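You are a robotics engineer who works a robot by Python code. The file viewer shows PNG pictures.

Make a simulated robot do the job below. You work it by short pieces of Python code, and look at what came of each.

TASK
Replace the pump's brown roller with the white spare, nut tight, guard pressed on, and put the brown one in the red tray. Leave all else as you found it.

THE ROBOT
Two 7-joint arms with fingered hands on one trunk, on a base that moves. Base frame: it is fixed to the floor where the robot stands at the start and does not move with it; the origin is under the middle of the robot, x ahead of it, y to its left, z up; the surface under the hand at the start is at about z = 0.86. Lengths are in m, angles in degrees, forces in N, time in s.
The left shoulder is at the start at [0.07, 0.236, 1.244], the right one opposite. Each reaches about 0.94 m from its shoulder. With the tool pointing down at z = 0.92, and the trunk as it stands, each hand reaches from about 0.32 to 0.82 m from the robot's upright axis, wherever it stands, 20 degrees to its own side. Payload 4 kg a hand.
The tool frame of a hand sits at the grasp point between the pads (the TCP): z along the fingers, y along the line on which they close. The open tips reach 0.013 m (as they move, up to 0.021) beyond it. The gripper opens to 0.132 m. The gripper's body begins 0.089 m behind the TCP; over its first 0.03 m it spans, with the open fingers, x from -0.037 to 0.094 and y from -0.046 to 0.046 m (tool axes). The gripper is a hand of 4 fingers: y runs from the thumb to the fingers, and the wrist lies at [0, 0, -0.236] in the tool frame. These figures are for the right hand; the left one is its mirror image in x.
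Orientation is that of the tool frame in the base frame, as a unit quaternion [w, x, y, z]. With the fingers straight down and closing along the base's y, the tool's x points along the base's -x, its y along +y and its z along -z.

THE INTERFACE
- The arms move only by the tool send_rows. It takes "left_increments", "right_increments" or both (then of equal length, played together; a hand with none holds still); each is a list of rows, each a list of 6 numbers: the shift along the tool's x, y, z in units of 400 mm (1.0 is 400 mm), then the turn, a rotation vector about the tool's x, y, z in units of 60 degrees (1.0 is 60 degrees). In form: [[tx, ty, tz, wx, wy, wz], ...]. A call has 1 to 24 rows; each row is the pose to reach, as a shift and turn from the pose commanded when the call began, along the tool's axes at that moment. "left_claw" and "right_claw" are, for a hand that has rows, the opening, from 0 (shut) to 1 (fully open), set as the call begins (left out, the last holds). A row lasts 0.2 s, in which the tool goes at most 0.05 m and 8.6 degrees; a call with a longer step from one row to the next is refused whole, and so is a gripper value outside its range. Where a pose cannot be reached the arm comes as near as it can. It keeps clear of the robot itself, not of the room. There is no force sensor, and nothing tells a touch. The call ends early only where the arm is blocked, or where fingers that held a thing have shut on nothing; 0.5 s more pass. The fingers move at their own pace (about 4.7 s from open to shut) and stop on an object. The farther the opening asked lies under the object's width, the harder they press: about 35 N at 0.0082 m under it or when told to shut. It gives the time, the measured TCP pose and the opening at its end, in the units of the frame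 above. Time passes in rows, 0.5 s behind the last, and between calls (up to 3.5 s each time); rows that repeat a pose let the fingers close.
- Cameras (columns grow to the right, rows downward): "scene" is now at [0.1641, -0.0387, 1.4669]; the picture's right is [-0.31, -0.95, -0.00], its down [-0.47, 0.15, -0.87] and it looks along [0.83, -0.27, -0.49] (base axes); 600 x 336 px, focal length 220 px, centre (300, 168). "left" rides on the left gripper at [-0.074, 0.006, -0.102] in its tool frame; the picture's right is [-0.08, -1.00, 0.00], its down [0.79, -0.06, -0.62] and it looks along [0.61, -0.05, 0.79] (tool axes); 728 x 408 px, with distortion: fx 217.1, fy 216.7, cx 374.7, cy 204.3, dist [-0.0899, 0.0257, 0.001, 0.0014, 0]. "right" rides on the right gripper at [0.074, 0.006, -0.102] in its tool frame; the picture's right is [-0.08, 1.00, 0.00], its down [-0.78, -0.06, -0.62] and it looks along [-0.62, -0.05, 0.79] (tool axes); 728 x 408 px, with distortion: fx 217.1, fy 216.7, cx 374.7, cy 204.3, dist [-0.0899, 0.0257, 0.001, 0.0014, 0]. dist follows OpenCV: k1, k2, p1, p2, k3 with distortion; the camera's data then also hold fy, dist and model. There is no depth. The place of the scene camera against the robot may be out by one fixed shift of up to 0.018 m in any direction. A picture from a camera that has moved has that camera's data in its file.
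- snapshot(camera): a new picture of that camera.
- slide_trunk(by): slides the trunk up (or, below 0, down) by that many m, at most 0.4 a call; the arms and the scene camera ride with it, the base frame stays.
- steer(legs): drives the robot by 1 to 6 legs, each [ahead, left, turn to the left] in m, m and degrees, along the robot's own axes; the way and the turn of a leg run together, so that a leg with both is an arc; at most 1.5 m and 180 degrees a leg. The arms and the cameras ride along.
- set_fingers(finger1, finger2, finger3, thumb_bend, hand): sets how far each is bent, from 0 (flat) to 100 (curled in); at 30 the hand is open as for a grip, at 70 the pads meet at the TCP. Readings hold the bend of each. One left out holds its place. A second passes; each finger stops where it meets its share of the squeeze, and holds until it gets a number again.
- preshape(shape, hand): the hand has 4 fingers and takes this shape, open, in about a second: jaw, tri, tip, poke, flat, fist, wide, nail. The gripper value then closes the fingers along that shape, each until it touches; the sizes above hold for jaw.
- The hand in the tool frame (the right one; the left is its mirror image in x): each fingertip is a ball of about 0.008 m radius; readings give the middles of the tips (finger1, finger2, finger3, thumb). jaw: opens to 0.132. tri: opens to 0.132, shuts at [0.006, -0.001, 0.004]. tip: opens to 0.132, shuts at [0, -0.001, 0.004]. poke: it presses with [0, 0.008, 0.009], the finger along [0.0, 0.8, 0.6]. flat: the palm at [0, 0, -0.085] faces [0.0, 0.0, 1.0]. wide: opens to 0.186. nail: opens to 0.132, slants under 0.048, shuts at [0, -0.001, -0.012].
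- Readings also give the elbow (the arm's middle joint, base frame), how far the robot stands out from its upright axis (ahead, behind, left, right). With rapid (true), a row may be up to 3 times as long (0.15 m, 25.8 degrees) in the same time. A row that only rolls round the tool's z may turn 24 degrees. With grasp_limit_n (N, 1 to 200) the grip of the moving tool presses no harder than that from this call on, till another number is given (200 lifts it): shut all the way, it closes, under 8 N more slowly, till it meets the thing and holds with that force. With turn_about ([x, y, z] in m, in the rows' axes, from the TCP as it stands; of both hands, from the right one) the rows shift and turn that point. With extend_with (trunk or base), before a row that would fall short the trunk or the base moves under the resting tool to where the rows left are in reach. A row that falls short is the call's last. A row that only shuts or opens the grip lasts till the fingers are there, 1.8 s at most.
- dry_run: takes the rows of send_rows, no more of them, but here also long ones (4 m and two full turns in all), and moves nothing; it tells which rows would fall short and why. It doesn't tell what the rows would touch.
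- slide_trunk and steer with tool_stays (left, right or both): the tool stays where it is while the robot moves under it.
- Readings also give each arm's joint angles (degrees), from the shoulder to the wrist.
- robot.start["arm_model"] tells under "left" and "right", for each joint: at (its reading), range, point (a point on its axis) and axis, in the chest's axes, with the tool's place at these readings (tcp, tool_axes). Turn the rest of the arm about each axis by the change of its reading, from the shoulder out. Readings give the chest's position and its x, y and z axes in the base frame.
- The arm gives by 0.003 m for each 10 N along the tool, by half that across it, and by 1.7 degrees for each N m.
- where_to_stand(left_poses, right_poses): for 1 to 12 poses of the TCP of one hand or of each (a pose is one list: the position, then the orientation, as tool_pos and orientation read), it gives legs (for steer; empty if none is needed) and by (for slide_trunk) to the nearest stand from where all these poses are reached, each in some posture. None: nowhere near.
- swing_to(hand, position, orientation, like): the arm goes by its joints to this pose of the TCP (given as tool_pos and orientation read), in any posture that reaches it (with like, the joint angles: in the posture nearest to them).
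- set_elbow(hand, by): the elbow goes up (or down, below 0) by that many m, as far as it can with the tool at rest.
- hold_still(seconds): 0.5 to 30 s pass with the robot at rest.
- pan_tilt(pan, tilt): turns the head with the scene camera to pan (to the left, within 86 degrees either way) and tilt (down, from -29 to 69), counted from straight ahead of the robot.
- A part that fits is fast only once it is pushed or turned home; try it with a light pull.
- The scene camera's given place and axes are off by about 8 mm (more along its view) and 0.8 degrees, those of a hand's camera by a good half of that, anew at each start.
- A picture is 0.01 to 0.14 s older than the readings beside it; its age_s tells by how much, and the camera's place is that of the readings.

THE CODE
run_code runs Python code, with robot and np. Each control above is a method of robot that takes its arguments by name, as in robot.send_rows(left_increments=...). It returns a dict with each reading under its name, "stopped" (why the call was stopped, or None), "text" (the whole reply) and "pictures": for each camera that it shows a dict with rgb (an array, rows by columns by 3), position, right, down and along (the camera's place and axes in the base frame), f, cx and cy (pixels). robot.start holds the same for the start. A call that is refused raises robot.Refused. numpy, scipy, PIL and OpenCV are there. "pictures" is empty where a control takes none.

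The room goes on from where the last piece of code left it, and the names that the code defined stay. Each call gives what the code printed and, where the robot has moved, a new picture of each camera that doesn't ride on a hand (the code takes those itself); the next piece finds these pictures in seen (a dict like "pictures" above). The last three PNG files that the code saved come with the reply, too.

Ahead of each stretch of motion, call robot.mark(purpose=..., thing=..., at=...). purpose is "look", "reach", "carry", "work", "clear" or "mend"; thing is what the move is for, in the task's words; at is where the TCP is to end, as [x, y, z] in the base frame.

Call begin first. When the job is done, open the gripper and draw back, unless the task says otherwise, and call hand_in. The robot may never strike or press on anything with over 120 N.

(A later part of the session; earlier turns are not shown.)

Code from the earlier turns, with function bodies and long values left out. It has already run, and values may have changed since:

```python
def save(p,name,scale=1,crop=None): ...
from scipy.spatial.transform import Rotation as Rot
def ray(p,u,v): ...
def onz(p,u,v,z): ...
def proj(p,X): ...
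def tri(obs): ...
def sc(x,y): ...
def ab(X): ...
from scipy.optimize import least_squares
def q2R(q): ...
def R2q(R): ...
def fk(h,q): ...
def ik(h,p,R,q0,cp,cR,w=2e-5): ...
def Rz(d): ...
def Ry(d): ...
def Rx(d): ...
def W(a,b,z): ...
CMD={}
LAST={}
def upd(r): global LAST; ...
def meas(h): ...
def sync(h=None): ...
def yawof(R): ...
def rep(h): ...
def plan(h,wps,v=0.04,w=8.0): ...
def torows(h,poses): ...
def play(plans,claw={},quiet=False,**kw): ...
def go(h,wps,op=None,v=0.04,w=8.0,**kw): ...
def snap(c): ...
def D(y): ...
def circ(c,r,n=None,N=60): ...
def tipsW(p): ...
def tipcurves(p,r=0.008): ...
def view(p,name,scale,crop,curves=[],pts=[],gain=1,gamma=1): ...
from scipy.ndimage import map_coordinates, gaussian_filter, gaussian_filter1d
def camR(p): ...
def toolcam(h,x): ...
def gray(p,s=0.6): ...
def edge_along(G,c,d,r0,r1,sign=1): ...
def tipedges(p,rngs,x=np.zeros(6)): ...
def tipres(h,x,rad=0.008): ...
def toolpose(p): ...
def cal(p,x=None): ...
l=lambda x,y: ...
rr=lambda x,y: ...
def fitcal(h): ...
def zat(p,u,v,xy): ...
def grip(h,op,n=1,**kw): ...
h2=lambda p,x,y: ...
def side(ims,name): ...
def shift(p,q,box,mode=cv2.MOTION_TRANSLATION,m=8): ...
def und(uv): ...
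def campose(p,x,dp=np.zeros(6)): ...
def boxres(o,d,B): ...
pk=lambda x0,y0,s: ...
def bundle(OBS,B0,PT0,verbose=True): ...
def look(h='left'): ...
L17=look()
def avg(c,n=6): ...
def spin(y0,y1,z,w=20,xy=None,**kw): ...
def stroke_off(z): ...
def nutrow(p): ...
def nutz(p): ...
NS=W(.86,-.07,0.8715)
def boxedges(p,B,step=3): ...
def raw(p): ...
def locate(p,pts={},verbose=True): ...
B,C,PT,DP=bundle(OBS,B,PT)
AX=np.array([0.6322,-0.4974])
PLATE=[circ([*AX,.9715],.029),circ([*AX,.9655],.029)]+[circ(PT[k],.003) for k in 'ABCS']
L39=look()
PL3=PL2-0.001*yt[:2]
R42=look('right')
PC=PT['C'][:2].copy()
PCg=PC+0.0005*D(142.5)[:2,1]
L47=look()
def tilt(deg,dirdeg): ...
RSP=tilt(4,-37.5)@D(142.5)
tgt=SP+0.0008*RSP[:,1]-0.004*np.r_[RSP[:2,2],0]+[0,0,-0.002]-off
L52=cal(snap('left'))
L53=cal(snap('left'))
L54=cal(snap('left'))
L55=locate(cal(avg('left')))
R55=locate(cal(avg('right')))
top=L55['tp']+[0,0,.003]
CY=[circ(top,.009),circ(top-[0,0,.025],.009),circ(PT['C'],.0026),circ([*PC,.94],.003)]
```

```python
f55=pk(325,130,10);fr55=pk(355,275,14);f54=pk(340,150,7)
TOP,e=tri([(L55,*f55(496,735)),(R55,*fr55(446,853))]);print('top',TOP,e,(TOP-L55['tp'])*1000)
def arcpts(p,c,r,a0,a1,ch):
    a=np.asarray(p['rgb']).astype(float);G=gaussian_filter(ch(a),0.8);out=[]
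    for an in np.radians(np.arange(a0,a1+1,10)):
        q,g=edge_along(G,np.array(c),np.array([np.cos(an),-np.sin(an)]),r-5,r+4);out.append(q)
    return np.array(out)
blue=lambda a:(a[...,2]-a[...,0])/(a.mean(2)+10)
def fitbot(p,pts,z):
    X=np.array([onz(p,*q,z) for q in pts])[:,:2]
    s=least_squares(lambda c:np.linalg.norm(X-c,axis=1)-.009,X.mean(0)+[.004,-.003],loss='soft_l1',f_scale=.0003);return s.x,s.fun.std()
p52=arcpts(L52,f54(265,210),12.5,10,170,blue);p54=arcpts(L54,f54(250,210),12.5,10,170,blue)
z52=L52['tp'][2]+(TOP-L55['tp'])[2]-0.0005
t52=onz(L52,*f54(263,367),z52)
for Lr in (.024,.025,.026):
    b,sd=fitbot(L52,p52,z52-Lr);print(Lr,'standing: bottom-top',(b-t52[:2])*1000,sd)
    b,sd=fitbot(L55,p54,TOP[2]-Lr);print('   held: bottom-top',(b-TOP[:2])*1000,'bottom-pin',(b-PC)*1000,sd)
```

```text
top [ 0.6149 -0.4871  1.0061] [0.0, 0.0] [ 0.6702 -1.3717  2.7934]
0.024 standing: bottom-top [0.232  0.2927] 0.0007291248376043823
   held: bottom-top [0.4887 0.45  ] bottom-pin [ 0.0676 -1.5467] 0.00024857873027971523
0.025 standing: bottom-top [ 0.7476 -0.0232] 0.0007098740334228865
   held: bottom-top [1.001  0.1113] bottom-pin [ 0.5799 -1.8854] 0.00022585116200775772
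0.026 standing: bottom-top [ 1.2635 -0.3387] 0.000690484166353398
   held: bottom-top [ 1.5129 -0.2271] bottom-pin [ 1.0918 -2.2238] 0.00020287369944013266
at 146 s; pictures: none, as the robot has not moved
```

```python
topT=L55['tR'].T@(TOP-L55['tp']);botT=L55['tR'].T@(TOP+[.0005,.0004,-.024]-L55['tp'])
RIN=tilt(1.4,223)@RSP
p1=CMD['left'][0]+np.array([0.0004,0.0019,-0.008])
go('left',[(p1+[0,0,.004],RIN,0.005),(p1,None,0.002)])
L56=look();R56=look('right')
print('top',(L56['tp']+L56['tR']@topT-PT['C'])*1000,'bot',(L56['tp']+L56['tR']@botT-PT['C'])*1000)
side([view(L56,None,8,(335,135,415,225),CY[2:],gamma=.9),view(R56,None,10,(355,275,425,347),CY[2:],gamma=.7)],'l.png')
```

```text
left t 146.6 pos [ 0.6157 -0.4814  0.9964] err mm [0.3 2.2 0.4] rot err [ 0.08  0.25 -0.  ] yaw 142.6 open 0.0158 bend [26.0, 66.0, 26.0, 66.0] q [106.8, 20.0, -114.9, 95.5, -67.8, 10.2, 83.9] stopped None
located left [ 0.6153 -0.4832  0.9962] -cmd mm [-0.1  0.4  0.2] corr [ 0.3 -1.   0.7 -0.2 -0.   0.2  0. ] 92 0.21
located right [ 0.4406 -0.51    0.9954] -cmd mm [ 0.6 -0.   0.4] corr [-0.5 -0.2 -0.1 -0.   0.  -0.  -0. ] 31 0.1
top [ 0.6796  0.5751 27.0027] bot [0.754  0.5819 2.9943]
at 147 s; pictures: scene, l.png
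```

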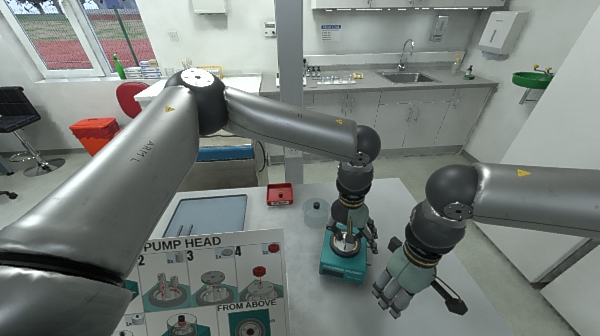

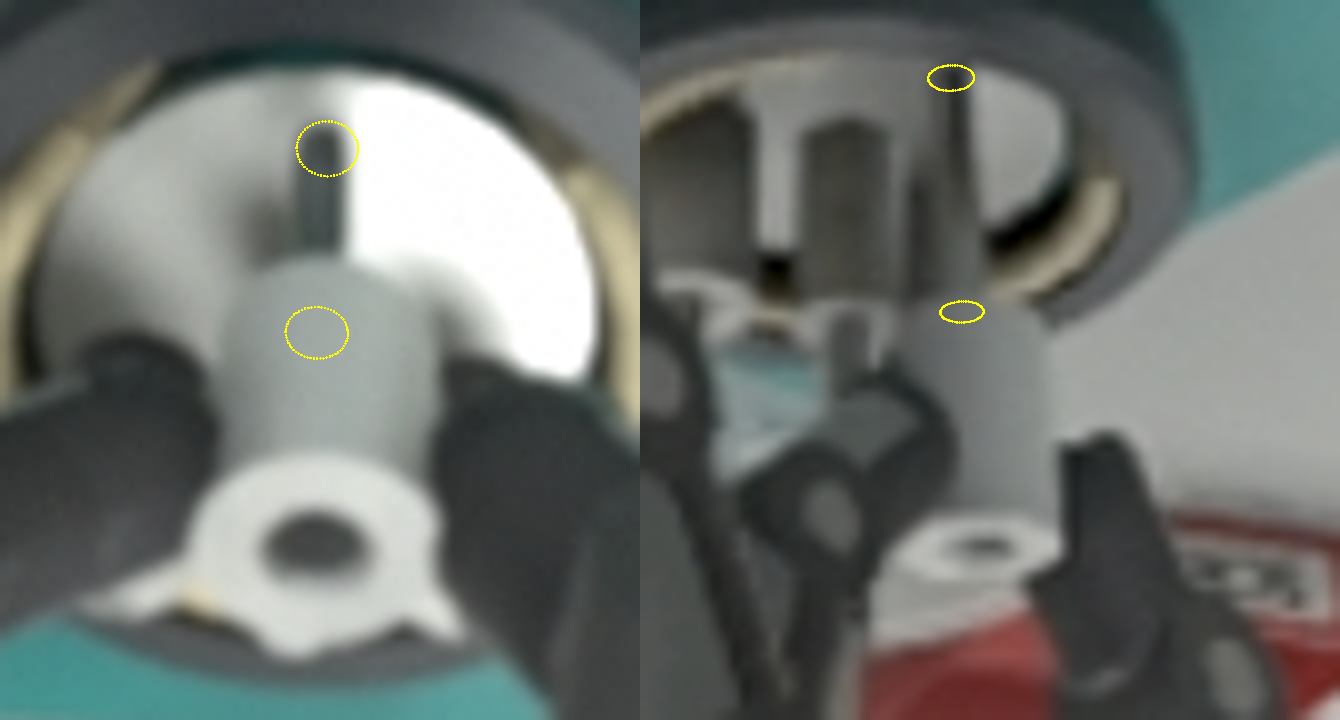

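```python
L57=look();e=L57['tp']+L57['tR']@botT-PT['C'];print('bot',e*1000)
p1=CMD['left'][0]-np.r_[e[:2],0]*0.9
go('left',[(p1-[0,0,.001],None),(p1-[0,0,.008],None,0.0015)])
L58=look();R58=look('right')
print('bot',(L58['tp']+L58['tR']@botT-PT['C'])*1000,'in hand',shift(L57,L58,(362,193,388,212)))
side([view(L58,None,8,(335,135,415,225),CY[2:],gamma=.9),view(R58,None,10,(355,275,425,347),CY[2:],gamma=.7)],'l.png')
```

```text
located left [ 0.6151 -0.4831  0.9963] -cmd mm [-0.3  0.5  0.3] corr [ 0.1 -0.9  0.8 -0.3 -0.1  0.1  0. ] 95 0.26
bot [0.6209 0.6904 3.0923]
left t 148.0 pos [ 0.6164 -0.4823  0.9881] err mm [1.6 1.9 0.1] rot err [ 0.08  0.25 -0.  ] yaw 142.6 open 0.0158 bend [26.0, 66.0, 26.0, 66.0] q [105.9, 19.9, -115.2, 95.1, -67.3, 9.5, 83.7] stopped None
located left [ 0.6153 -0.484   0.988 ] -cmd mm [0.5 0.2 0. ] corr [ 0.2 -1.6  1.5 -0.2  0.   0.1 -0. ] 93 0.12
located right [ 0.4405 -0.51    0.9955] -cmd mm [ 0.5 -0.   0.5] corr [-0.7 -0.3 -0.1 -0.   0.1 -0.  -0.1] 26 0.1
bot [ 0.8058 -0.2247 -5.158 ] in hand (array([-0.02,  0.12], dtype=float32), 0.991)
at 148 s; pictures: scene, l.png
```

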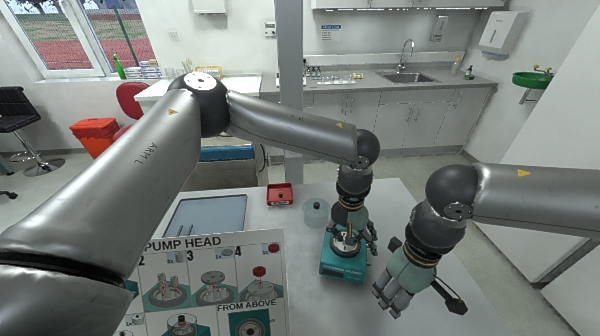

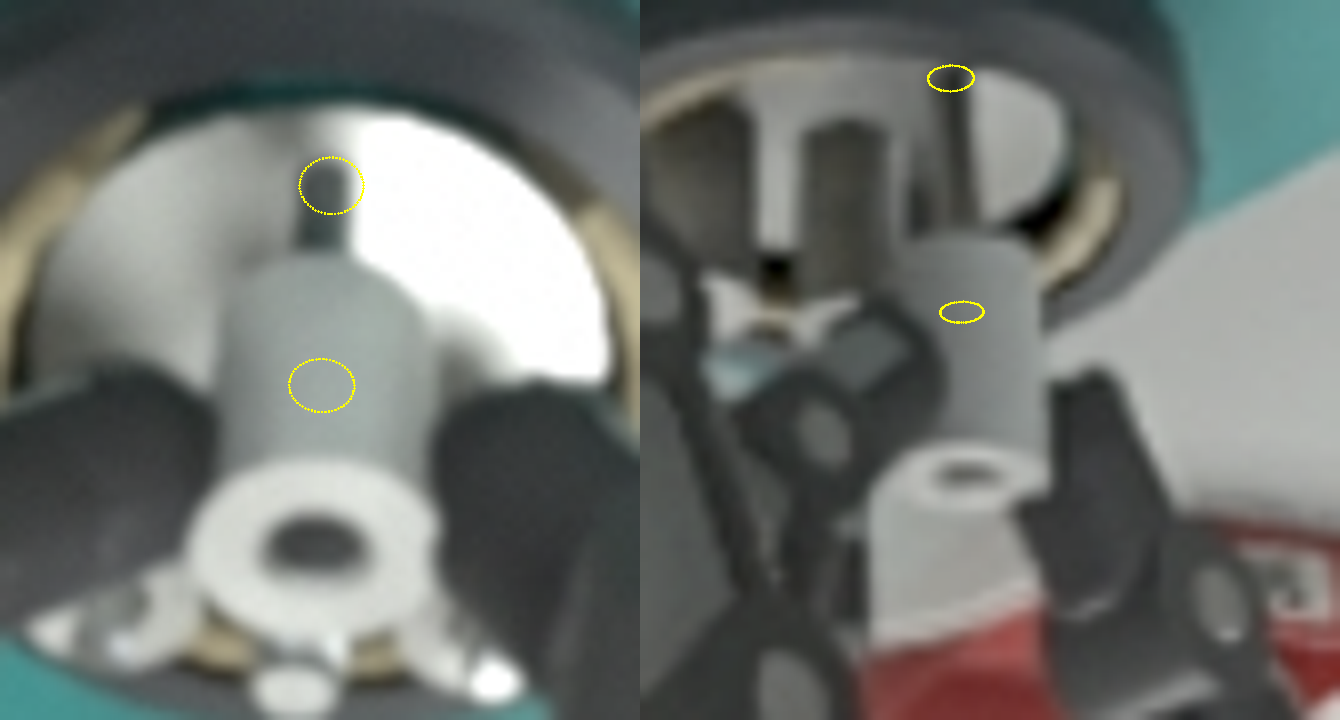

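```python
p1=CMD['left'][0]+[-0.0008,0,0]
go('left',[([p1[0],p1[1],0.984],None,0.004),([p1[0],p1[1],0.966],None,0.0045),([p1[0],p1[1],0.9615],None,0.0016)])
L59=look()
print('top',(L59['tp']+L59['tR']@topT-PT['C'])*1000,'in hand',shift(L57,L59,(362,190,388,198)))
robot.mark(purpose='clear',thing='white spare',at=[p1[0],p1[1],1.02])
grip('left',0.032,n=7)
L60=look();R60=look('right');print(L60['tips'][[1,3]])
ROL=[circ([*PT[k][:2],.965],.009) for k in 'ABC']
view(L60,'l.png',8,(300,130,460,260),ROL,gamma=.9);view(R60,'r.png',12,(345,265,425,335),ROL,gamma=.7)
```

```text
left t 150.1 pos [ 0.6151 -0.4823  0.9621] err mm [1.1 1.9 0.6] rot err [-0.1   0.06 -0.04] yaw 142.5 open 0.0156 bend [26.0, 66.0, 26.0, 66.0] q [103.9, 19.0, -117.1, 94.2, -64.8, 7.8, 83.7] stopped None
located left [ 0.6142 -0.484   0.9622] -cmd mm [0.1 0.2 0.7] corr [-0.5 -1.9  0.5 -0.5 -0.   0.3  0. ] 95 0.16
top [-0.4147 -0.2218 -6.9754] in hand (array([-0.05, -0.2 ], dtype=float32), 0.981)
left t 152.8 pos [ 0.6129 -0.4845  0.962 ] err mm [-1.1 -0.3  0.5] rot err [-0.1   0.07 -0.  ] yaw 142.6 open 0.0331 bend [2.0, 60.0, 1.0, 60.0] q [103.9, 18.9, -117.0, 94.1, -64.7, 7.8, 83.8] stopped None
located left [ 0.6123 -0.4865  0.9626] -cmd mm [-1.8 -2.3  1.1] corr [-0.5 -0.8  0.3 -0.2  0.2  0.4 -0. ] 87 0.12
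located right [ 0.4393 -0.5109  0.9951] -cmd mm [-0.7 -0.9  0.1] corr [-0.4 -1.2 -0.4 -0.   0.1 -0.1 -0. ] 23 0.12
[[-0.0003  0.0233  0.0049]
 [ 0.0007 -0.0253  0.0027]]
at 153 s; pictures: scene, l.png, r.png
```

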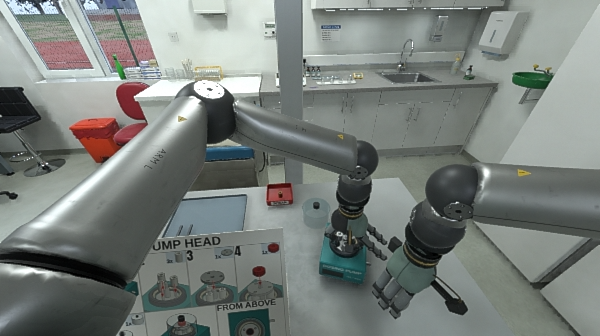

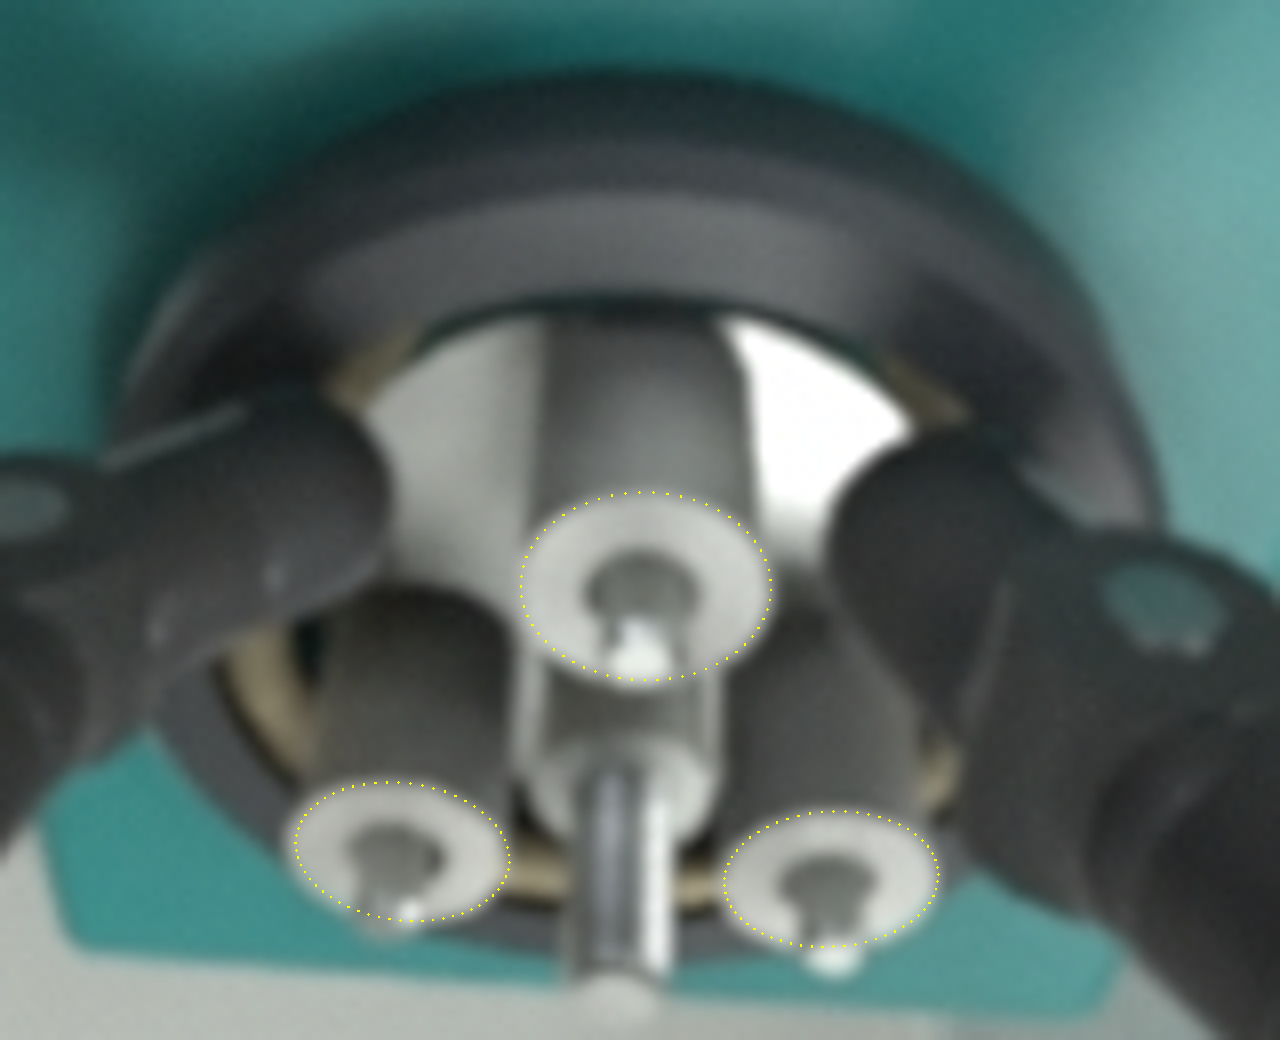

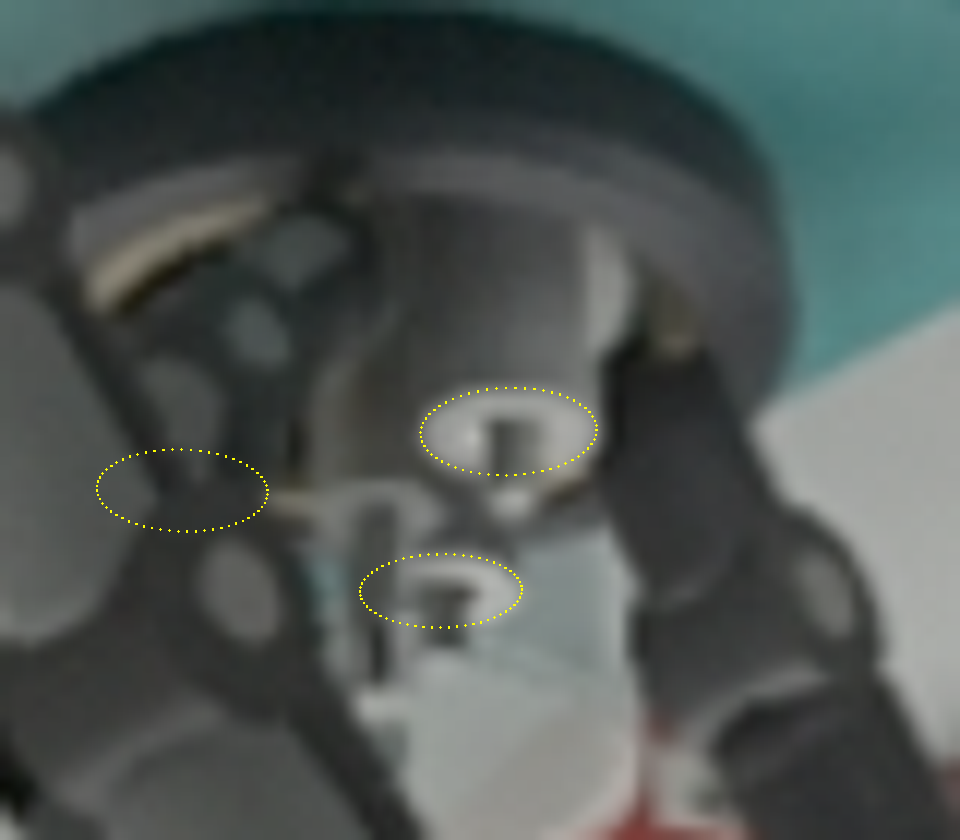

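```python
NUT=onz(*h2(L39,753,331),0.8735);print(NUT,NS)
p0=CMD['left'][0]
robot.mark(purpose='carry',thing='rotor plate',at=[*PL3,0.9735])
pl=plan('left',[([p0[0]+.001,p0[1]+.001,0.985],None,0.012),([p0[0]+.005,p0[1]+.001,1.02],tilt(2,-45)@D(140),0.02),(W(.80,-.24,1.035),D(130),0.035),(W(.862,-.13,1.025),D(116)),(W(.862,-.07,0.985),D(110),0.035),([NUT[0],NUT[1],0.935],None,0.025)])
pr=[CMD['right']]*6+plan('right',[([0.52,-0.515,1.015],D(24),0.035),([0.61,-0.505,1.018],D(46),0.032),([*PL3,1.01],D(53),0.016),([*PL3,1.0],None,0.005)])
print(len(pl),len(pr))
play({'left':pl,'right':pr},claw={'left':0.04/0.132})
```

```text
[ 0.7998 -0.3255  0.8735] [ 0.7986 -0.3268  0.8715]
17 16
left t 157.3 pos [ 0.802  -0.3241  0.9335] err mm [ 2.2  1.4 -1.5] rot err [-0.12  0.23  0.04] yaw 110.0 open 0.0395 bend [2.0, 58.0, 1.0, 57.0] q [103.5, 43.9, -123.9, 88.0, -65.7, 10.4, 19.9] stopped None
right t 157.3 pos [ 0.6377 -0.5004  1.0008] err mm [1.1 1.5 0.8] rot err [ 0.    0.   -0.28] yaw 52.7 open 0.0501 bend [55.0, 49.0, 53.0, 61.0] q [106.7, -14.0, -123.2, 59.6, -64.5, 32.1, -22.9] stopped None
at 157 s; pictures: scene
```

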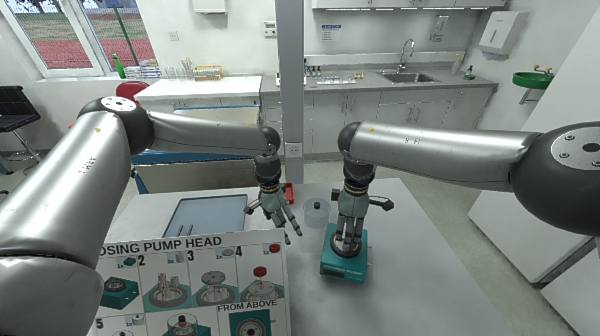

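```python
R61=look('right');L61=look()
print('in hand',shift(R42,R61,(355,165,435,230)))
view(R61,'r.png',9,(320,120,460,245),[circ(PT[k],.003) for k in 'ABCS'],gamma=.7)
view(L61,'l.png',2,(0,0,728,408))
```

```text
located right [ 0.6381 -0.5001  0.9999] -cmd mm [ 1.5  1.8 -0.1] corr [-0.2  0.2 -1.2 -0.   0.   0.1  0. ] 63 0.1
located left [ 0.8016 -0.3239  0.9331] -cmd mm [ 1.8  1.6 -1.9] corr [-0.1 -0.4  1.2 -0.1  0.2  0.  -0. ] 27 0.16
in hand (array([-0.13, -0.23], dtype=float32), 0.983)
at 157 s; pictures: r.png, l.png
```

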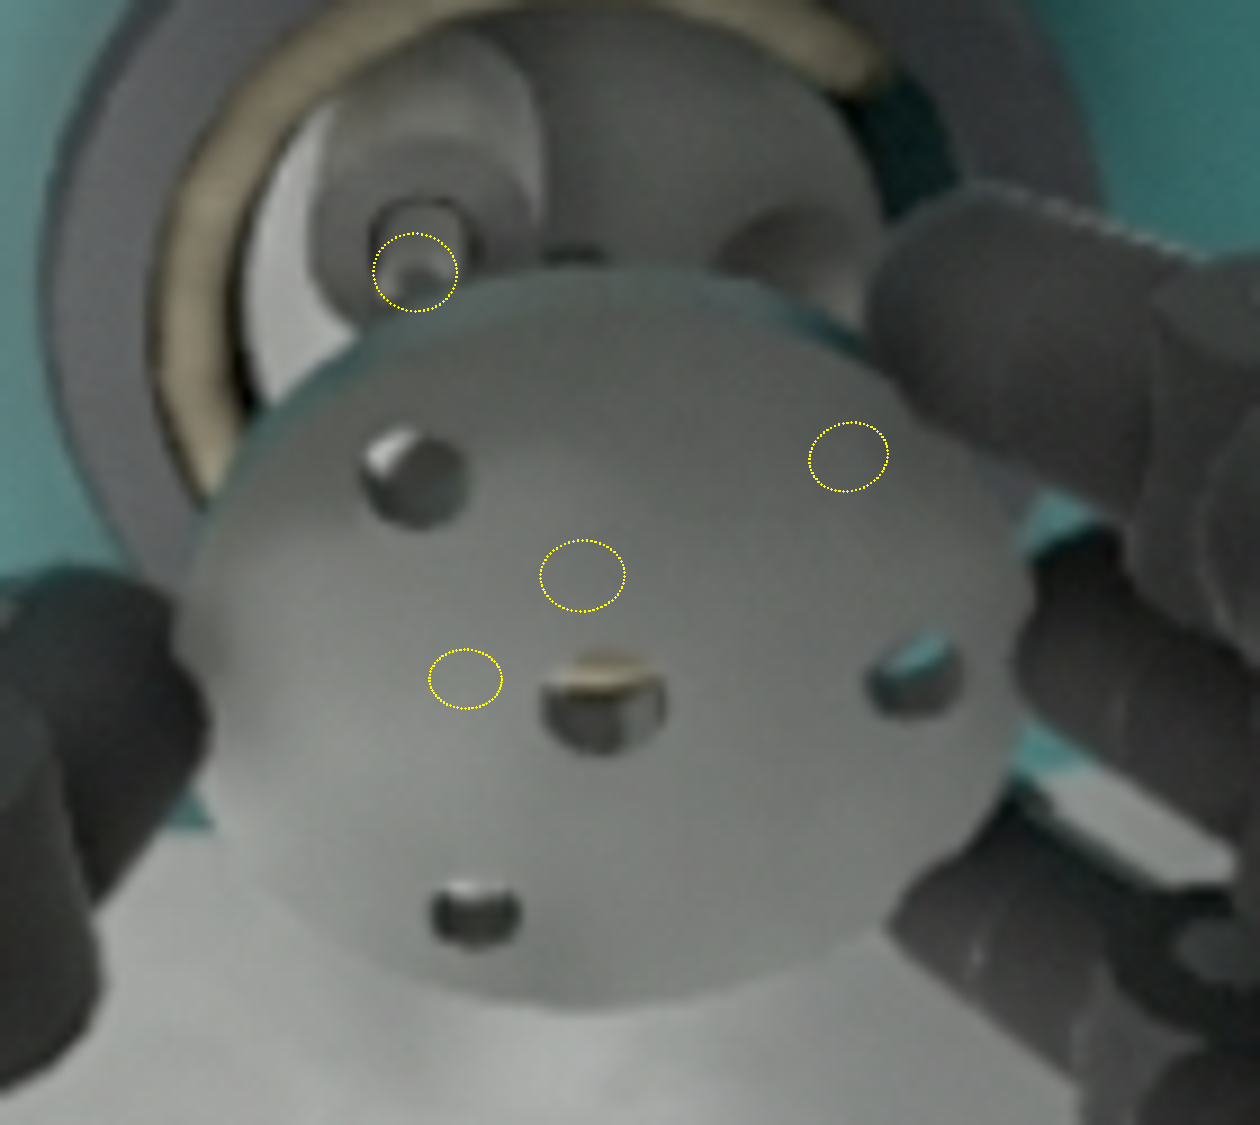

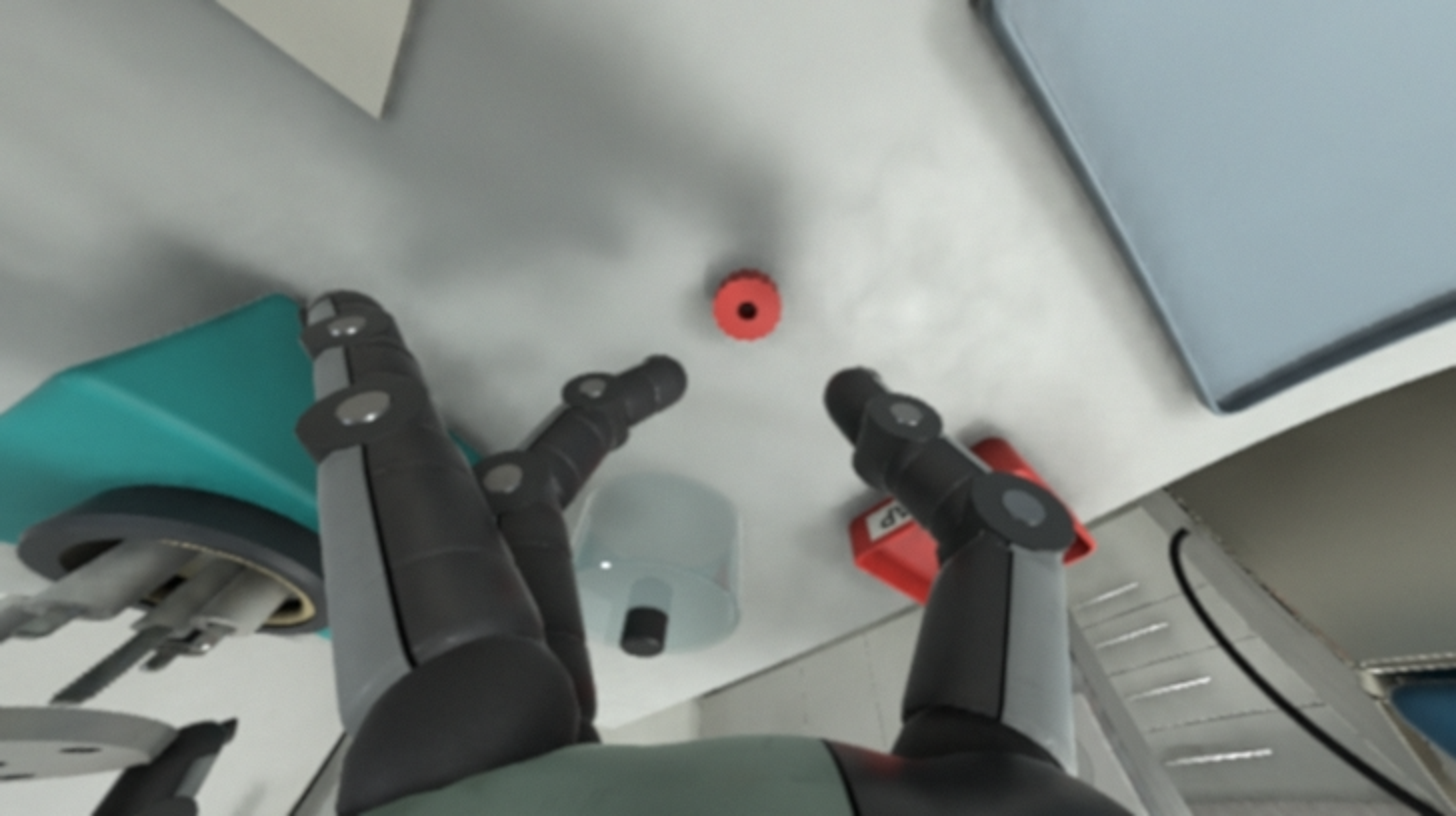

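```python
f61=pk(320,120,9)
H={'S':f61(603,703),'B':f61(415,478),'C':f61(914,677),'A':f61(476,912)}
def platefit(p,H):
    def f(x):
        R=Rot.from_rotvec(x[3:]).as_matrix()
        return np.r_[np.concatenate([proj(p,x[:3]+R@np.r_[PT[k][:2]-AX,0])[0]-H[k] for k in H])/0.2,x[3:5]/0.02,(x[2]-p['tp'][2]+.002)/.001]
    s=least_squares(f,np.r_[AX,p['tp'][2],0,0,0],x_scale=.001);print('plate',(s.x[:2]-AX)*1000,s.x[2],np.degrees(s.x[3:]),s.fun.round(1));return s.x
x=platefit(R61,H)
plT=R61['tR'].T@(x[:3]-R61['tp'])
```

```text
plate [0.8702 2.4201] 0.9978997548219849 [ 0.4771 -0.0981  0.3629] [-0.6 -0.3  0.2  0.3  0.3 -0.  -0.   0.   0.4 -0.1  0. ]
at 157 s; pictures: none, as the robot has not moved
```

```python
def plerr(p): return p['tp']+p['tR']@plT-np.r_[AX,0.9715]
p1=CMD['right'][0]-np.r_[x[:2]-AX,0];RP=Rz(-0.3)@Rx(-0.3)@CMD['right'][1]
go('right',[(p1-[0,0,.002],RP,0.002),(p1-[0,0,.004],None,0.001)])
R62=look('right');e=plerr(R62);print(e*1000)
assert np.linalg.norm(e[:2])<0.0015
p1=CMD['right'][0]-np.r_[e[:2],0]*0.8
go('right',[(p1-[0,0,.0005],None),([p1[0],p1[1],0.988],None,0.0016)])
R63=look('right');e=plerr(R63);print(e*1000,'in hand',shift(R61,R63,(355,165,380,182)))
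L63=cal(snap('left'))
side([view(R63,None,6,(320,120,460,245),[circ(PT[k],.003) for k in 'S'],gamma=.7),view(L63,None,4,(0,220,180,408))],'r.png')
```

```text
right t 158.4 pos [ 0.6362 -0.5041  0.9982] err mm [0.4 0.2 2.2] rot err [ 0.3  -0.    0.02] yaw 52.7 open 0.0501 bend [55.0, 49.0, 53.0, 61.0] q [106.3, -13.7, -123.5, 59.6, -64.2, 31.8, -23.1] stopped None
located right [ 0.636  -0.5044  0.9963] -cmd mm [ 0.2 -0.1  0.3] corr [-0.4 -0.1 -1.4 -0.   0.1 -0.1  0. ] 62 0.11
[-1.2271 -1.9047 22.8064]
Traceback (most recent call last):
  File "code70", line 6, in <module>
    assert np.linalg.norm(e[:2])<0.0015
           ^^^^^^^^^^^^^^^^^^^^^^^^^^^^
AssertionError
at 158 s; pictures: scene
```

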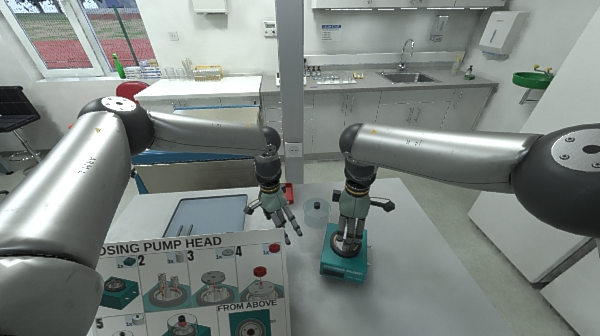

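```python
for i in range(6):
    R62=look('right');print(plerr(R62)*1000)
L62=look();print(LAST['chest position'],LAST['robot x, y, heading'])
```

```text
located right [ 0.636  -0.5044  0.9963] -cmd mm [ 0.3 -0.1  0.3] corr [-0.4 -0.1 -1.4 -0.   0.1 -0.1  0. ] 63 0.11
[-1.2177 -1.894  22.7868]
located right [ 0.636  -0.5044  0.9963] -cmd mm [ 0.3 -0.1  0.3] corr [-0.4 -0.1 -1.4 -0.   0.  -0.1  0. ] 62 0.12
[-1.2159 -1.8919 22.797 ]
located right [ 0.636  -0.5044  0.9963] -cmd mm [ 0.3 -0.1  0.3] corr [-0.4 -0.1 -1.4 -0.   0.1 -0.   0. ] 62 0.1
[-1.2172 -1.8792 22.791 ]
located right [ 0.636  -0.5044  0.9963] -cmd mm [ 0.3 -0.1  0.3] corr [-0.4 -0.1 -1.4 -0.   0.1 -0.1  0. ] 62 0.12
[-1.2123 -1.8817 22.7974]
located right [ 0.636  -0.5044  0.9963] -cmd mm [ 0.3 -0.1  0.3] corr [-0.4 -0.  -1.4 -0.1  0.1 -0.1  0. ] 63 0.11
[-1.2032 -1.869  22.7825]
located right [ 0.636  -0.5044  0.9963] -cmd mm [ 0.3 -0.1  0.3] corr [-0.4 -0.1 -1.4 -0.   0.1 -0.1  0. ] 62 0.13
[-1.2095 -1.8868 22.7956]
located left [ 0.8012 -0.324   0.9333] -cmd mm [ 1.4  1.5 -1.7] corr [-0.3 -0.4  1.4 -0.1  0.1 -0.  -0. ] 29 0.17
[0.1731, -0.141, 1.3118] [0.1702, -0.1359, -46.3]
at 158 s; pictures: none, as the robot has not moved
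```

```python
e=plerr(R62);p1=CMD['right'][0]-np.r_[e[:2],0]*0.85
go('right',[(p1-[0,0,.001],None,0.0005)])
R63=look('right');print(plerr(R63)*1000)
```

```text
right t 159.5 pos [ 0.6385 -0.5031  0.9954] err mm [ 1.7 -0.4  0.4] rot err [ 0.3  -0.    0.02] yaw 52.7 open 0.0501 bend [55.0, 49.0, 53.0, 61.0] q [106.1, -14.1, -123.5, 59.3, -64.2, 31.9, -23.1] stopped None
located right [ 0.6369 -0.5028  0.995 ] -cmd mm [ 0.1 -0.1 -0. ] corr [-0.3 -0.8  0.3 -0.1  0.1  0.1 -0. ] 64 0.11
[-0.3433 -0.2643 21.489 ]
at 160 s; pictures: scene
```

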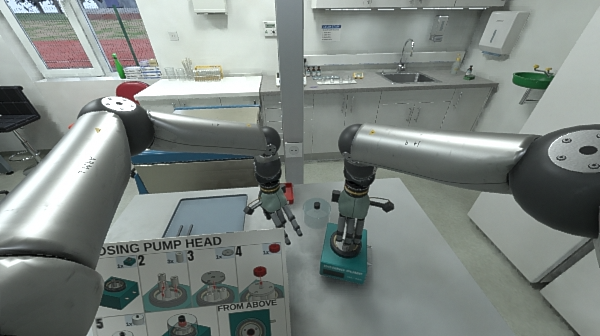

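```python
R63=look('right');e=plerr(R63);print(e*1000)
p1=CMD['right'][0]-np.r_[e[:2],0]*0.8
go('right',[([p1[0],p1[1],0.991],None,0.001),([p1[0],p1[1],0.982],None,0.0023)])
R64=look('right');e=plerr(R64);print(e*1000,'in hand',shift(R61,R64,(355,165,380,182)))
L64=cal(snap('left'))
side([view(R64,None,6,(320,120,460,245),[circ(PT[k],.003) for k in 'S'],gamma=.7),view(L64,None,4,(0,220,180,408))],'r.png')
```

```text
located right [ 0.6369 -0.5028  0.995 ] -cmd mm [ 0.1 -0.1 -0. ] corr [-0.3 -0.8  0.3 -0.1  0.1  0.  -0. ] 63 0.11
[-0.3584 -0.2852 21.4842]
right t 161.6 pos [ 0.6384 -0.5017  0.982 ] err mm [1.3 0.8 0. ] rot err [0.15 0.05 0.02] yaw 52.7 open 0.0501 bend [55.0, 49.0, 53.0, 61.0] q [104.7, -14.5, -124.1, 58.6, -63.5, 31.0, -23.0] stopped None
located right [ 0.6378 -0.5021  0.9817] -cmd mm [ 0.7  0.4 -0.3] corr [-0.4 -0.8 -0.2 -0.1  0.1 -0.1 -0. ] 68 0.1
[0.5473 0.4371 8.2671] in hand (array([-0.68, -1.57], dtype=float32), 0.726)
at 162 s; pictures: scene, r.png
```

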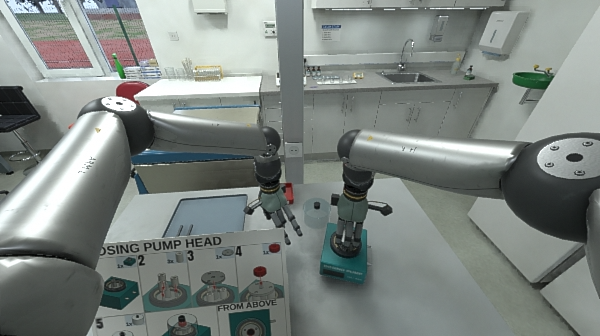

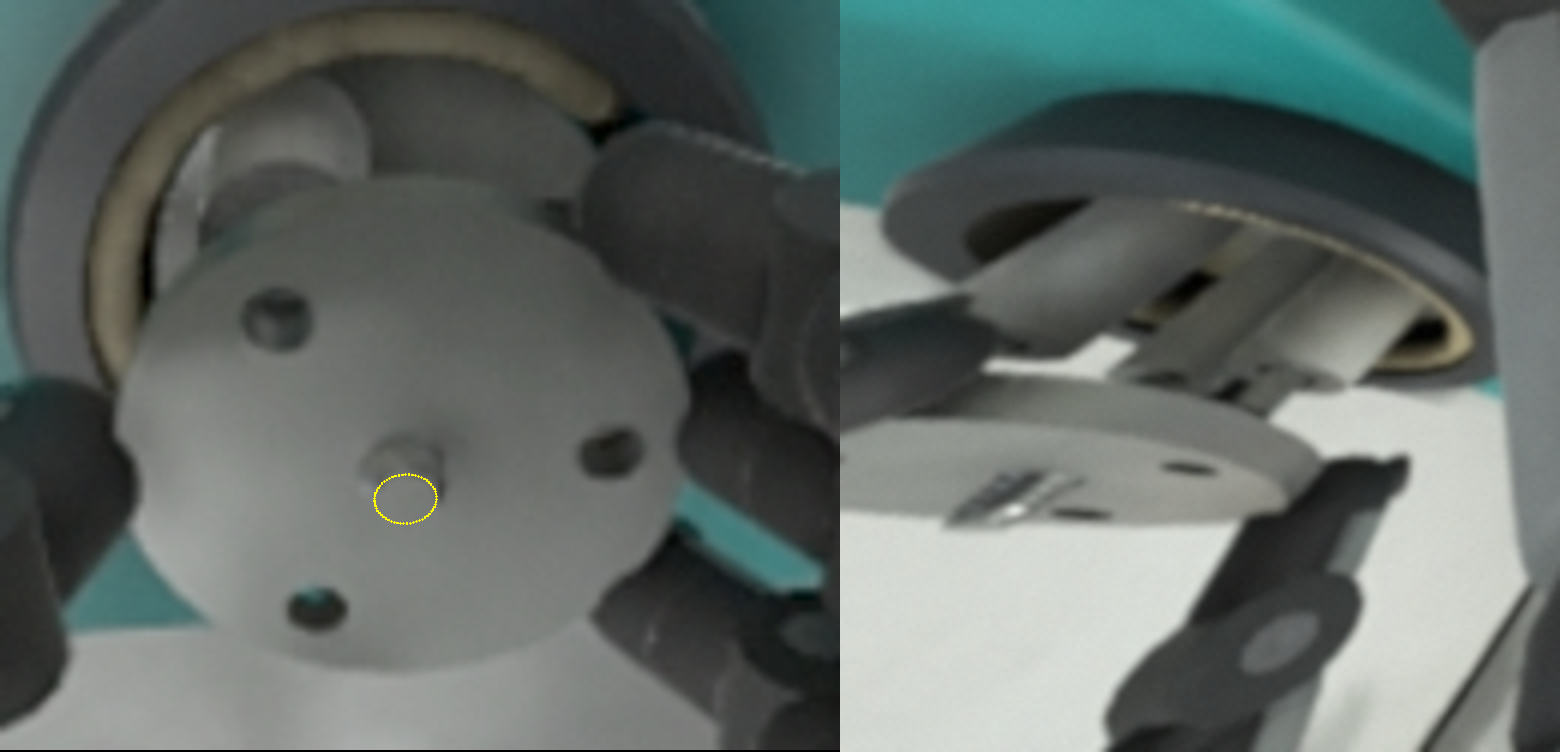

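```python
p1=CMD['right'][0]-np.r_[e[:2],0]*0.7
go('right',[([p1[0],p1[1],0.981],None,0.0006),([p1[0],p1[1],0.9752],None,0.0012)])
R65=look('right');e=plerr(R65);print(e*1000,R65['tips'])
L65=cal(snap('left'))
side([view(R65,None,6,(320,120,460,245),[circ(PT[k],.003) for k in 'S'],gamma=.7),view(L65,None,4,(0,220,180,408))],'r.png')
```

```text
right t 163.3 pos [ 0.6379 -0.5027  0.9761] err mm [1.2 0.1 0.9] rot err [ 0.3  -0.    0.02] yaw 52.7 open 0.0501 bend [55.0, 49.0, 53.0, 61.0] q [104.0, -14.4, -124.3, 58.6, -63.1, 30.5, -23.0] stopped None
located right [ 0.637  -0.5026  0.9752] -cmd mm [0.3 0.1 0. ] corr [-0.6 -1.  -0.3 -0.1  0.1 -0.  -0. ] 69 0.08
[-0.228  -0.1327  1.7598] [[ 0.0227  0.033   0.0071]
 [-0.0008  0.0421  0.0049]
 [-0.0228  0.0351  0.007 ]
 [ 0.0004 -0.028   0.0043]]
at 163 s; pictures: scene, r.png
```

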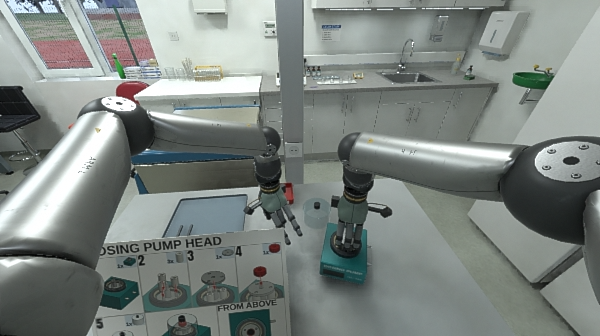

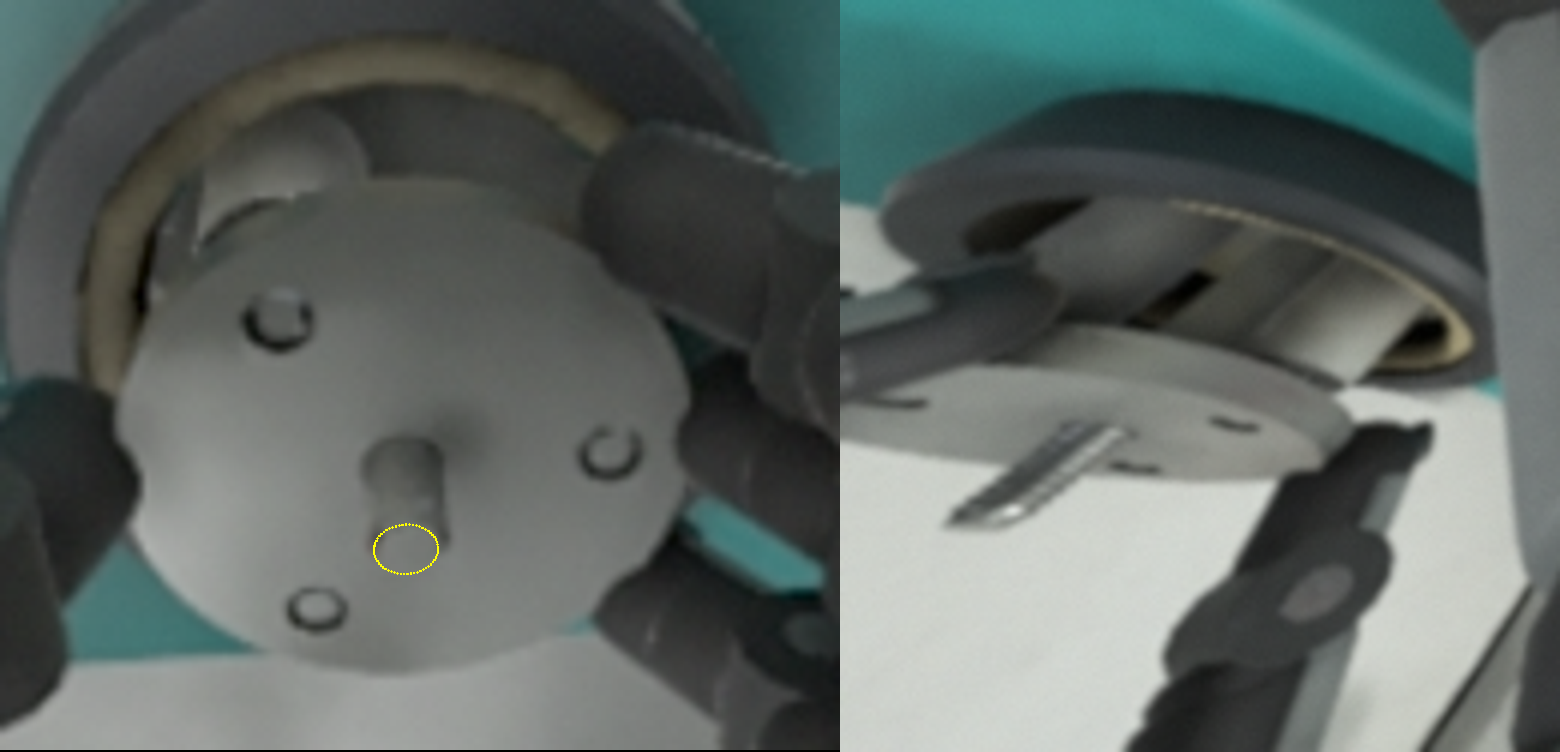

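```python
p1=CMD['right'][0]
go('right',[([p1[0],p1[1],0.9732],None,0.0007)])
R66=look('right');print(plerr(R66)*1000)
robot.mark(purpose='clear',thing='rotor plate',at=[0.44,-0.52,1.0])
r=upd(robot.set_fingers(finger1=46,finger2=44,finger3=46,thumb_bend=50,hand='right'));rep('right')
R67=look('right');print(R67['tips'])
L67=cal(snap('left'))
side([view(R67,None,6,(320,120,460,245),PLATE[:2],gamma=.7),view(L67,None,4,(0,220,180,408))],'r.png')
```

```text
right t 164.0 pos [ 0.6368 -0.5017  0.9744] err mm [0.1 1.1 1.2] rot err [ 0.3  -0.    0.02] yaw 52.7 open 0.0501 bend [55.0, 49.0, 53.0, 61.0] q [103.8, -14.5, -124.4, 58.4, -63.0, 30.4, -23.0] stopped None
located right [ 0.6373 -0.5025  0.974 ] -cmd mm [0.6 0.2 0.8] corr [ 0.2 -0.7 -0.3 -0.1  0.1  0.1  0. ] 70 0.13
[ 0.0185 -0.0286  0.5142]
right t 165.2 pos [ 0.637  -0.503   0.9735] err mm [ 0.3 -0.2  0.3] rot err [ 0.3  -0.    0.02] yaw 52.7 open 0.0787 bend [46.0, 44.0, 46.0, 49.0] q [103.7, -14.5, -124.5, 58.3, -63.0, 30.4, -23.0] stopped None
located right [ 0.6371 -0.5032  0.973 ] -cmd mm [ 0.3 -0.5 -0.2] corr [ 0.1 -0.3  0.1 -0.   0.1 -0.1 -0. ] 73 0.11
[[ 0.0231  0.0482  0.0044]
 [-0.0003  0.0514  0.0052]
 [-0.0229  0.0485  0.0061]
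 [ 0.0001 -0.0433  0.0038]]
at 165 s; pictures: scene, r.png
```

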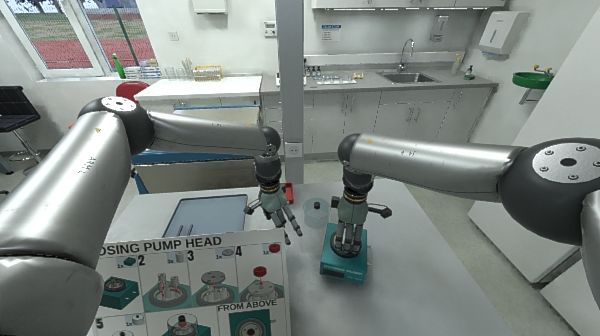

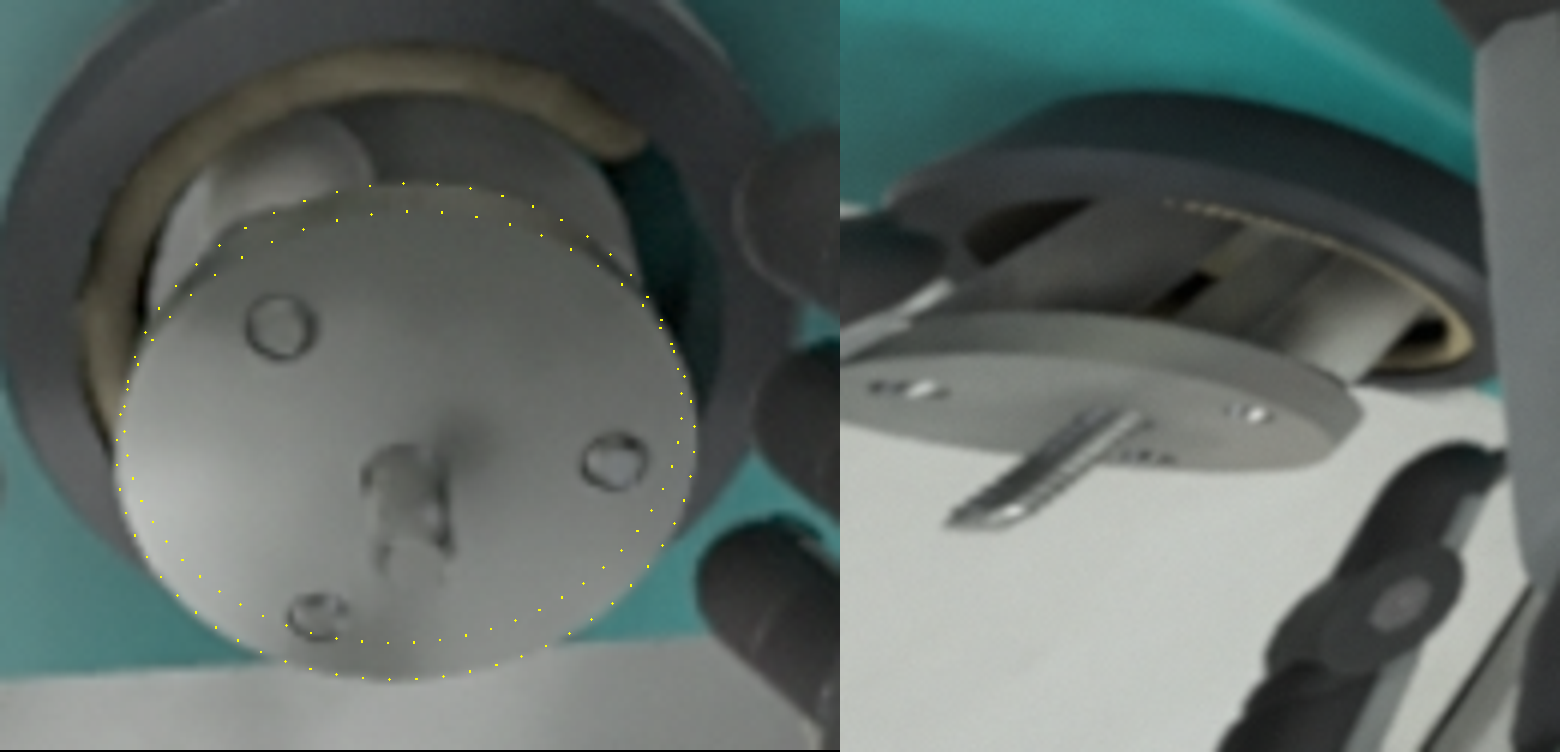

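```python
X,e=tri([h2(L39,753,331),h2(L61,747,311),h2(L47,1113,369)]);print(X,e)
NUT=onz(*h2(L61,747,311),0.8750);print(NUT)
off=L62['tp']-CMD['left'][0]
tgt=NUT+0.0008*D(110)[:,1]+[0,0,0.0008]-off*[1,1,0.5];print(tgt)
robot.mark(purpose='reach',thing='nut',at=list(NUT))
p0=CMD['right'][0]
pr=plan('right',[([p0[0],p0[1],0.985],None,0.012),([p0[0]-.003,p0[1],1.015],None,0.015),([0.60,-0.51,1.025],D(46)),([0.52,-0.52,1.02],D(28)),([0.43,-0.53,1.01],D(10),0.03)])
pl=plan('left',[(tgt+[0,0,.02],None,0.01),(tgt,None,0.003)])
play({'left':pl,'right':pr},claw={'right':1.0,'left':0.038/0.132})
```

```text
[ 0.7998 -0.3249  0.8752] [0.0004, 0.0001, 0.0005]
[ 0.7998 -0.3249  0.875 ]
[ 0.7977 -0.3266  0.8767]
left t 168.2 pos [ 0.7986 -0.3241  0.8768] err mm [0.9 2.5 0.1] rot err [-0.12  0.23  0.04] yaw 110.0 open 0.0367 bend [2.0, 58.0, 1.0, 59.0] q [96.2, 42.2, -124.3, 84.2, -60.3, 7.4, 19.1] stopped None
right t 168.2 pos [ 0.4295 -0.5295  1.01  ] err mm [-0.5  0.5  0. ] rot err [ 0.    0.   -0.13] yaw 9.9 open 0.1319 bend [30.0, 30.0, 30.0, 24.0] q [110.9, 22.1, -113.7, 112.9, -68.2, 11.6, 32.7] stopped None
at 168 s; pictures: scene
```

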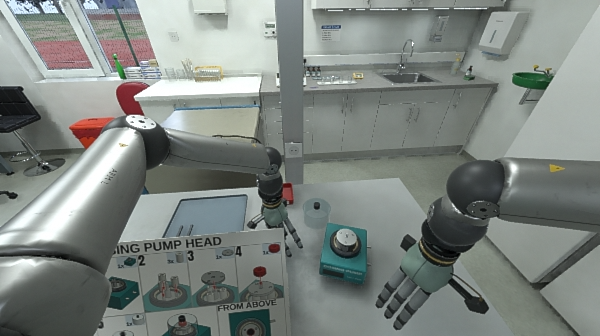

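```python
L68=look();print(L68['raw']['tp'])
side([view(p,None,5,(310,140,450,240),tipcurves(p),gain=1.2) for p in (L17,L68)],'l.png')
```

```text
located left [ 0.7981 -0.3244  0.8765] -cmd mm [ 0.4  2.3 -0.2] corr [-0.1 -0.5  0.7  0.   0.2  0.1  0. ] 30 0.91
[ 0.7982 -0.3239  0.8758]
at 168 s; pictures: l.png
```

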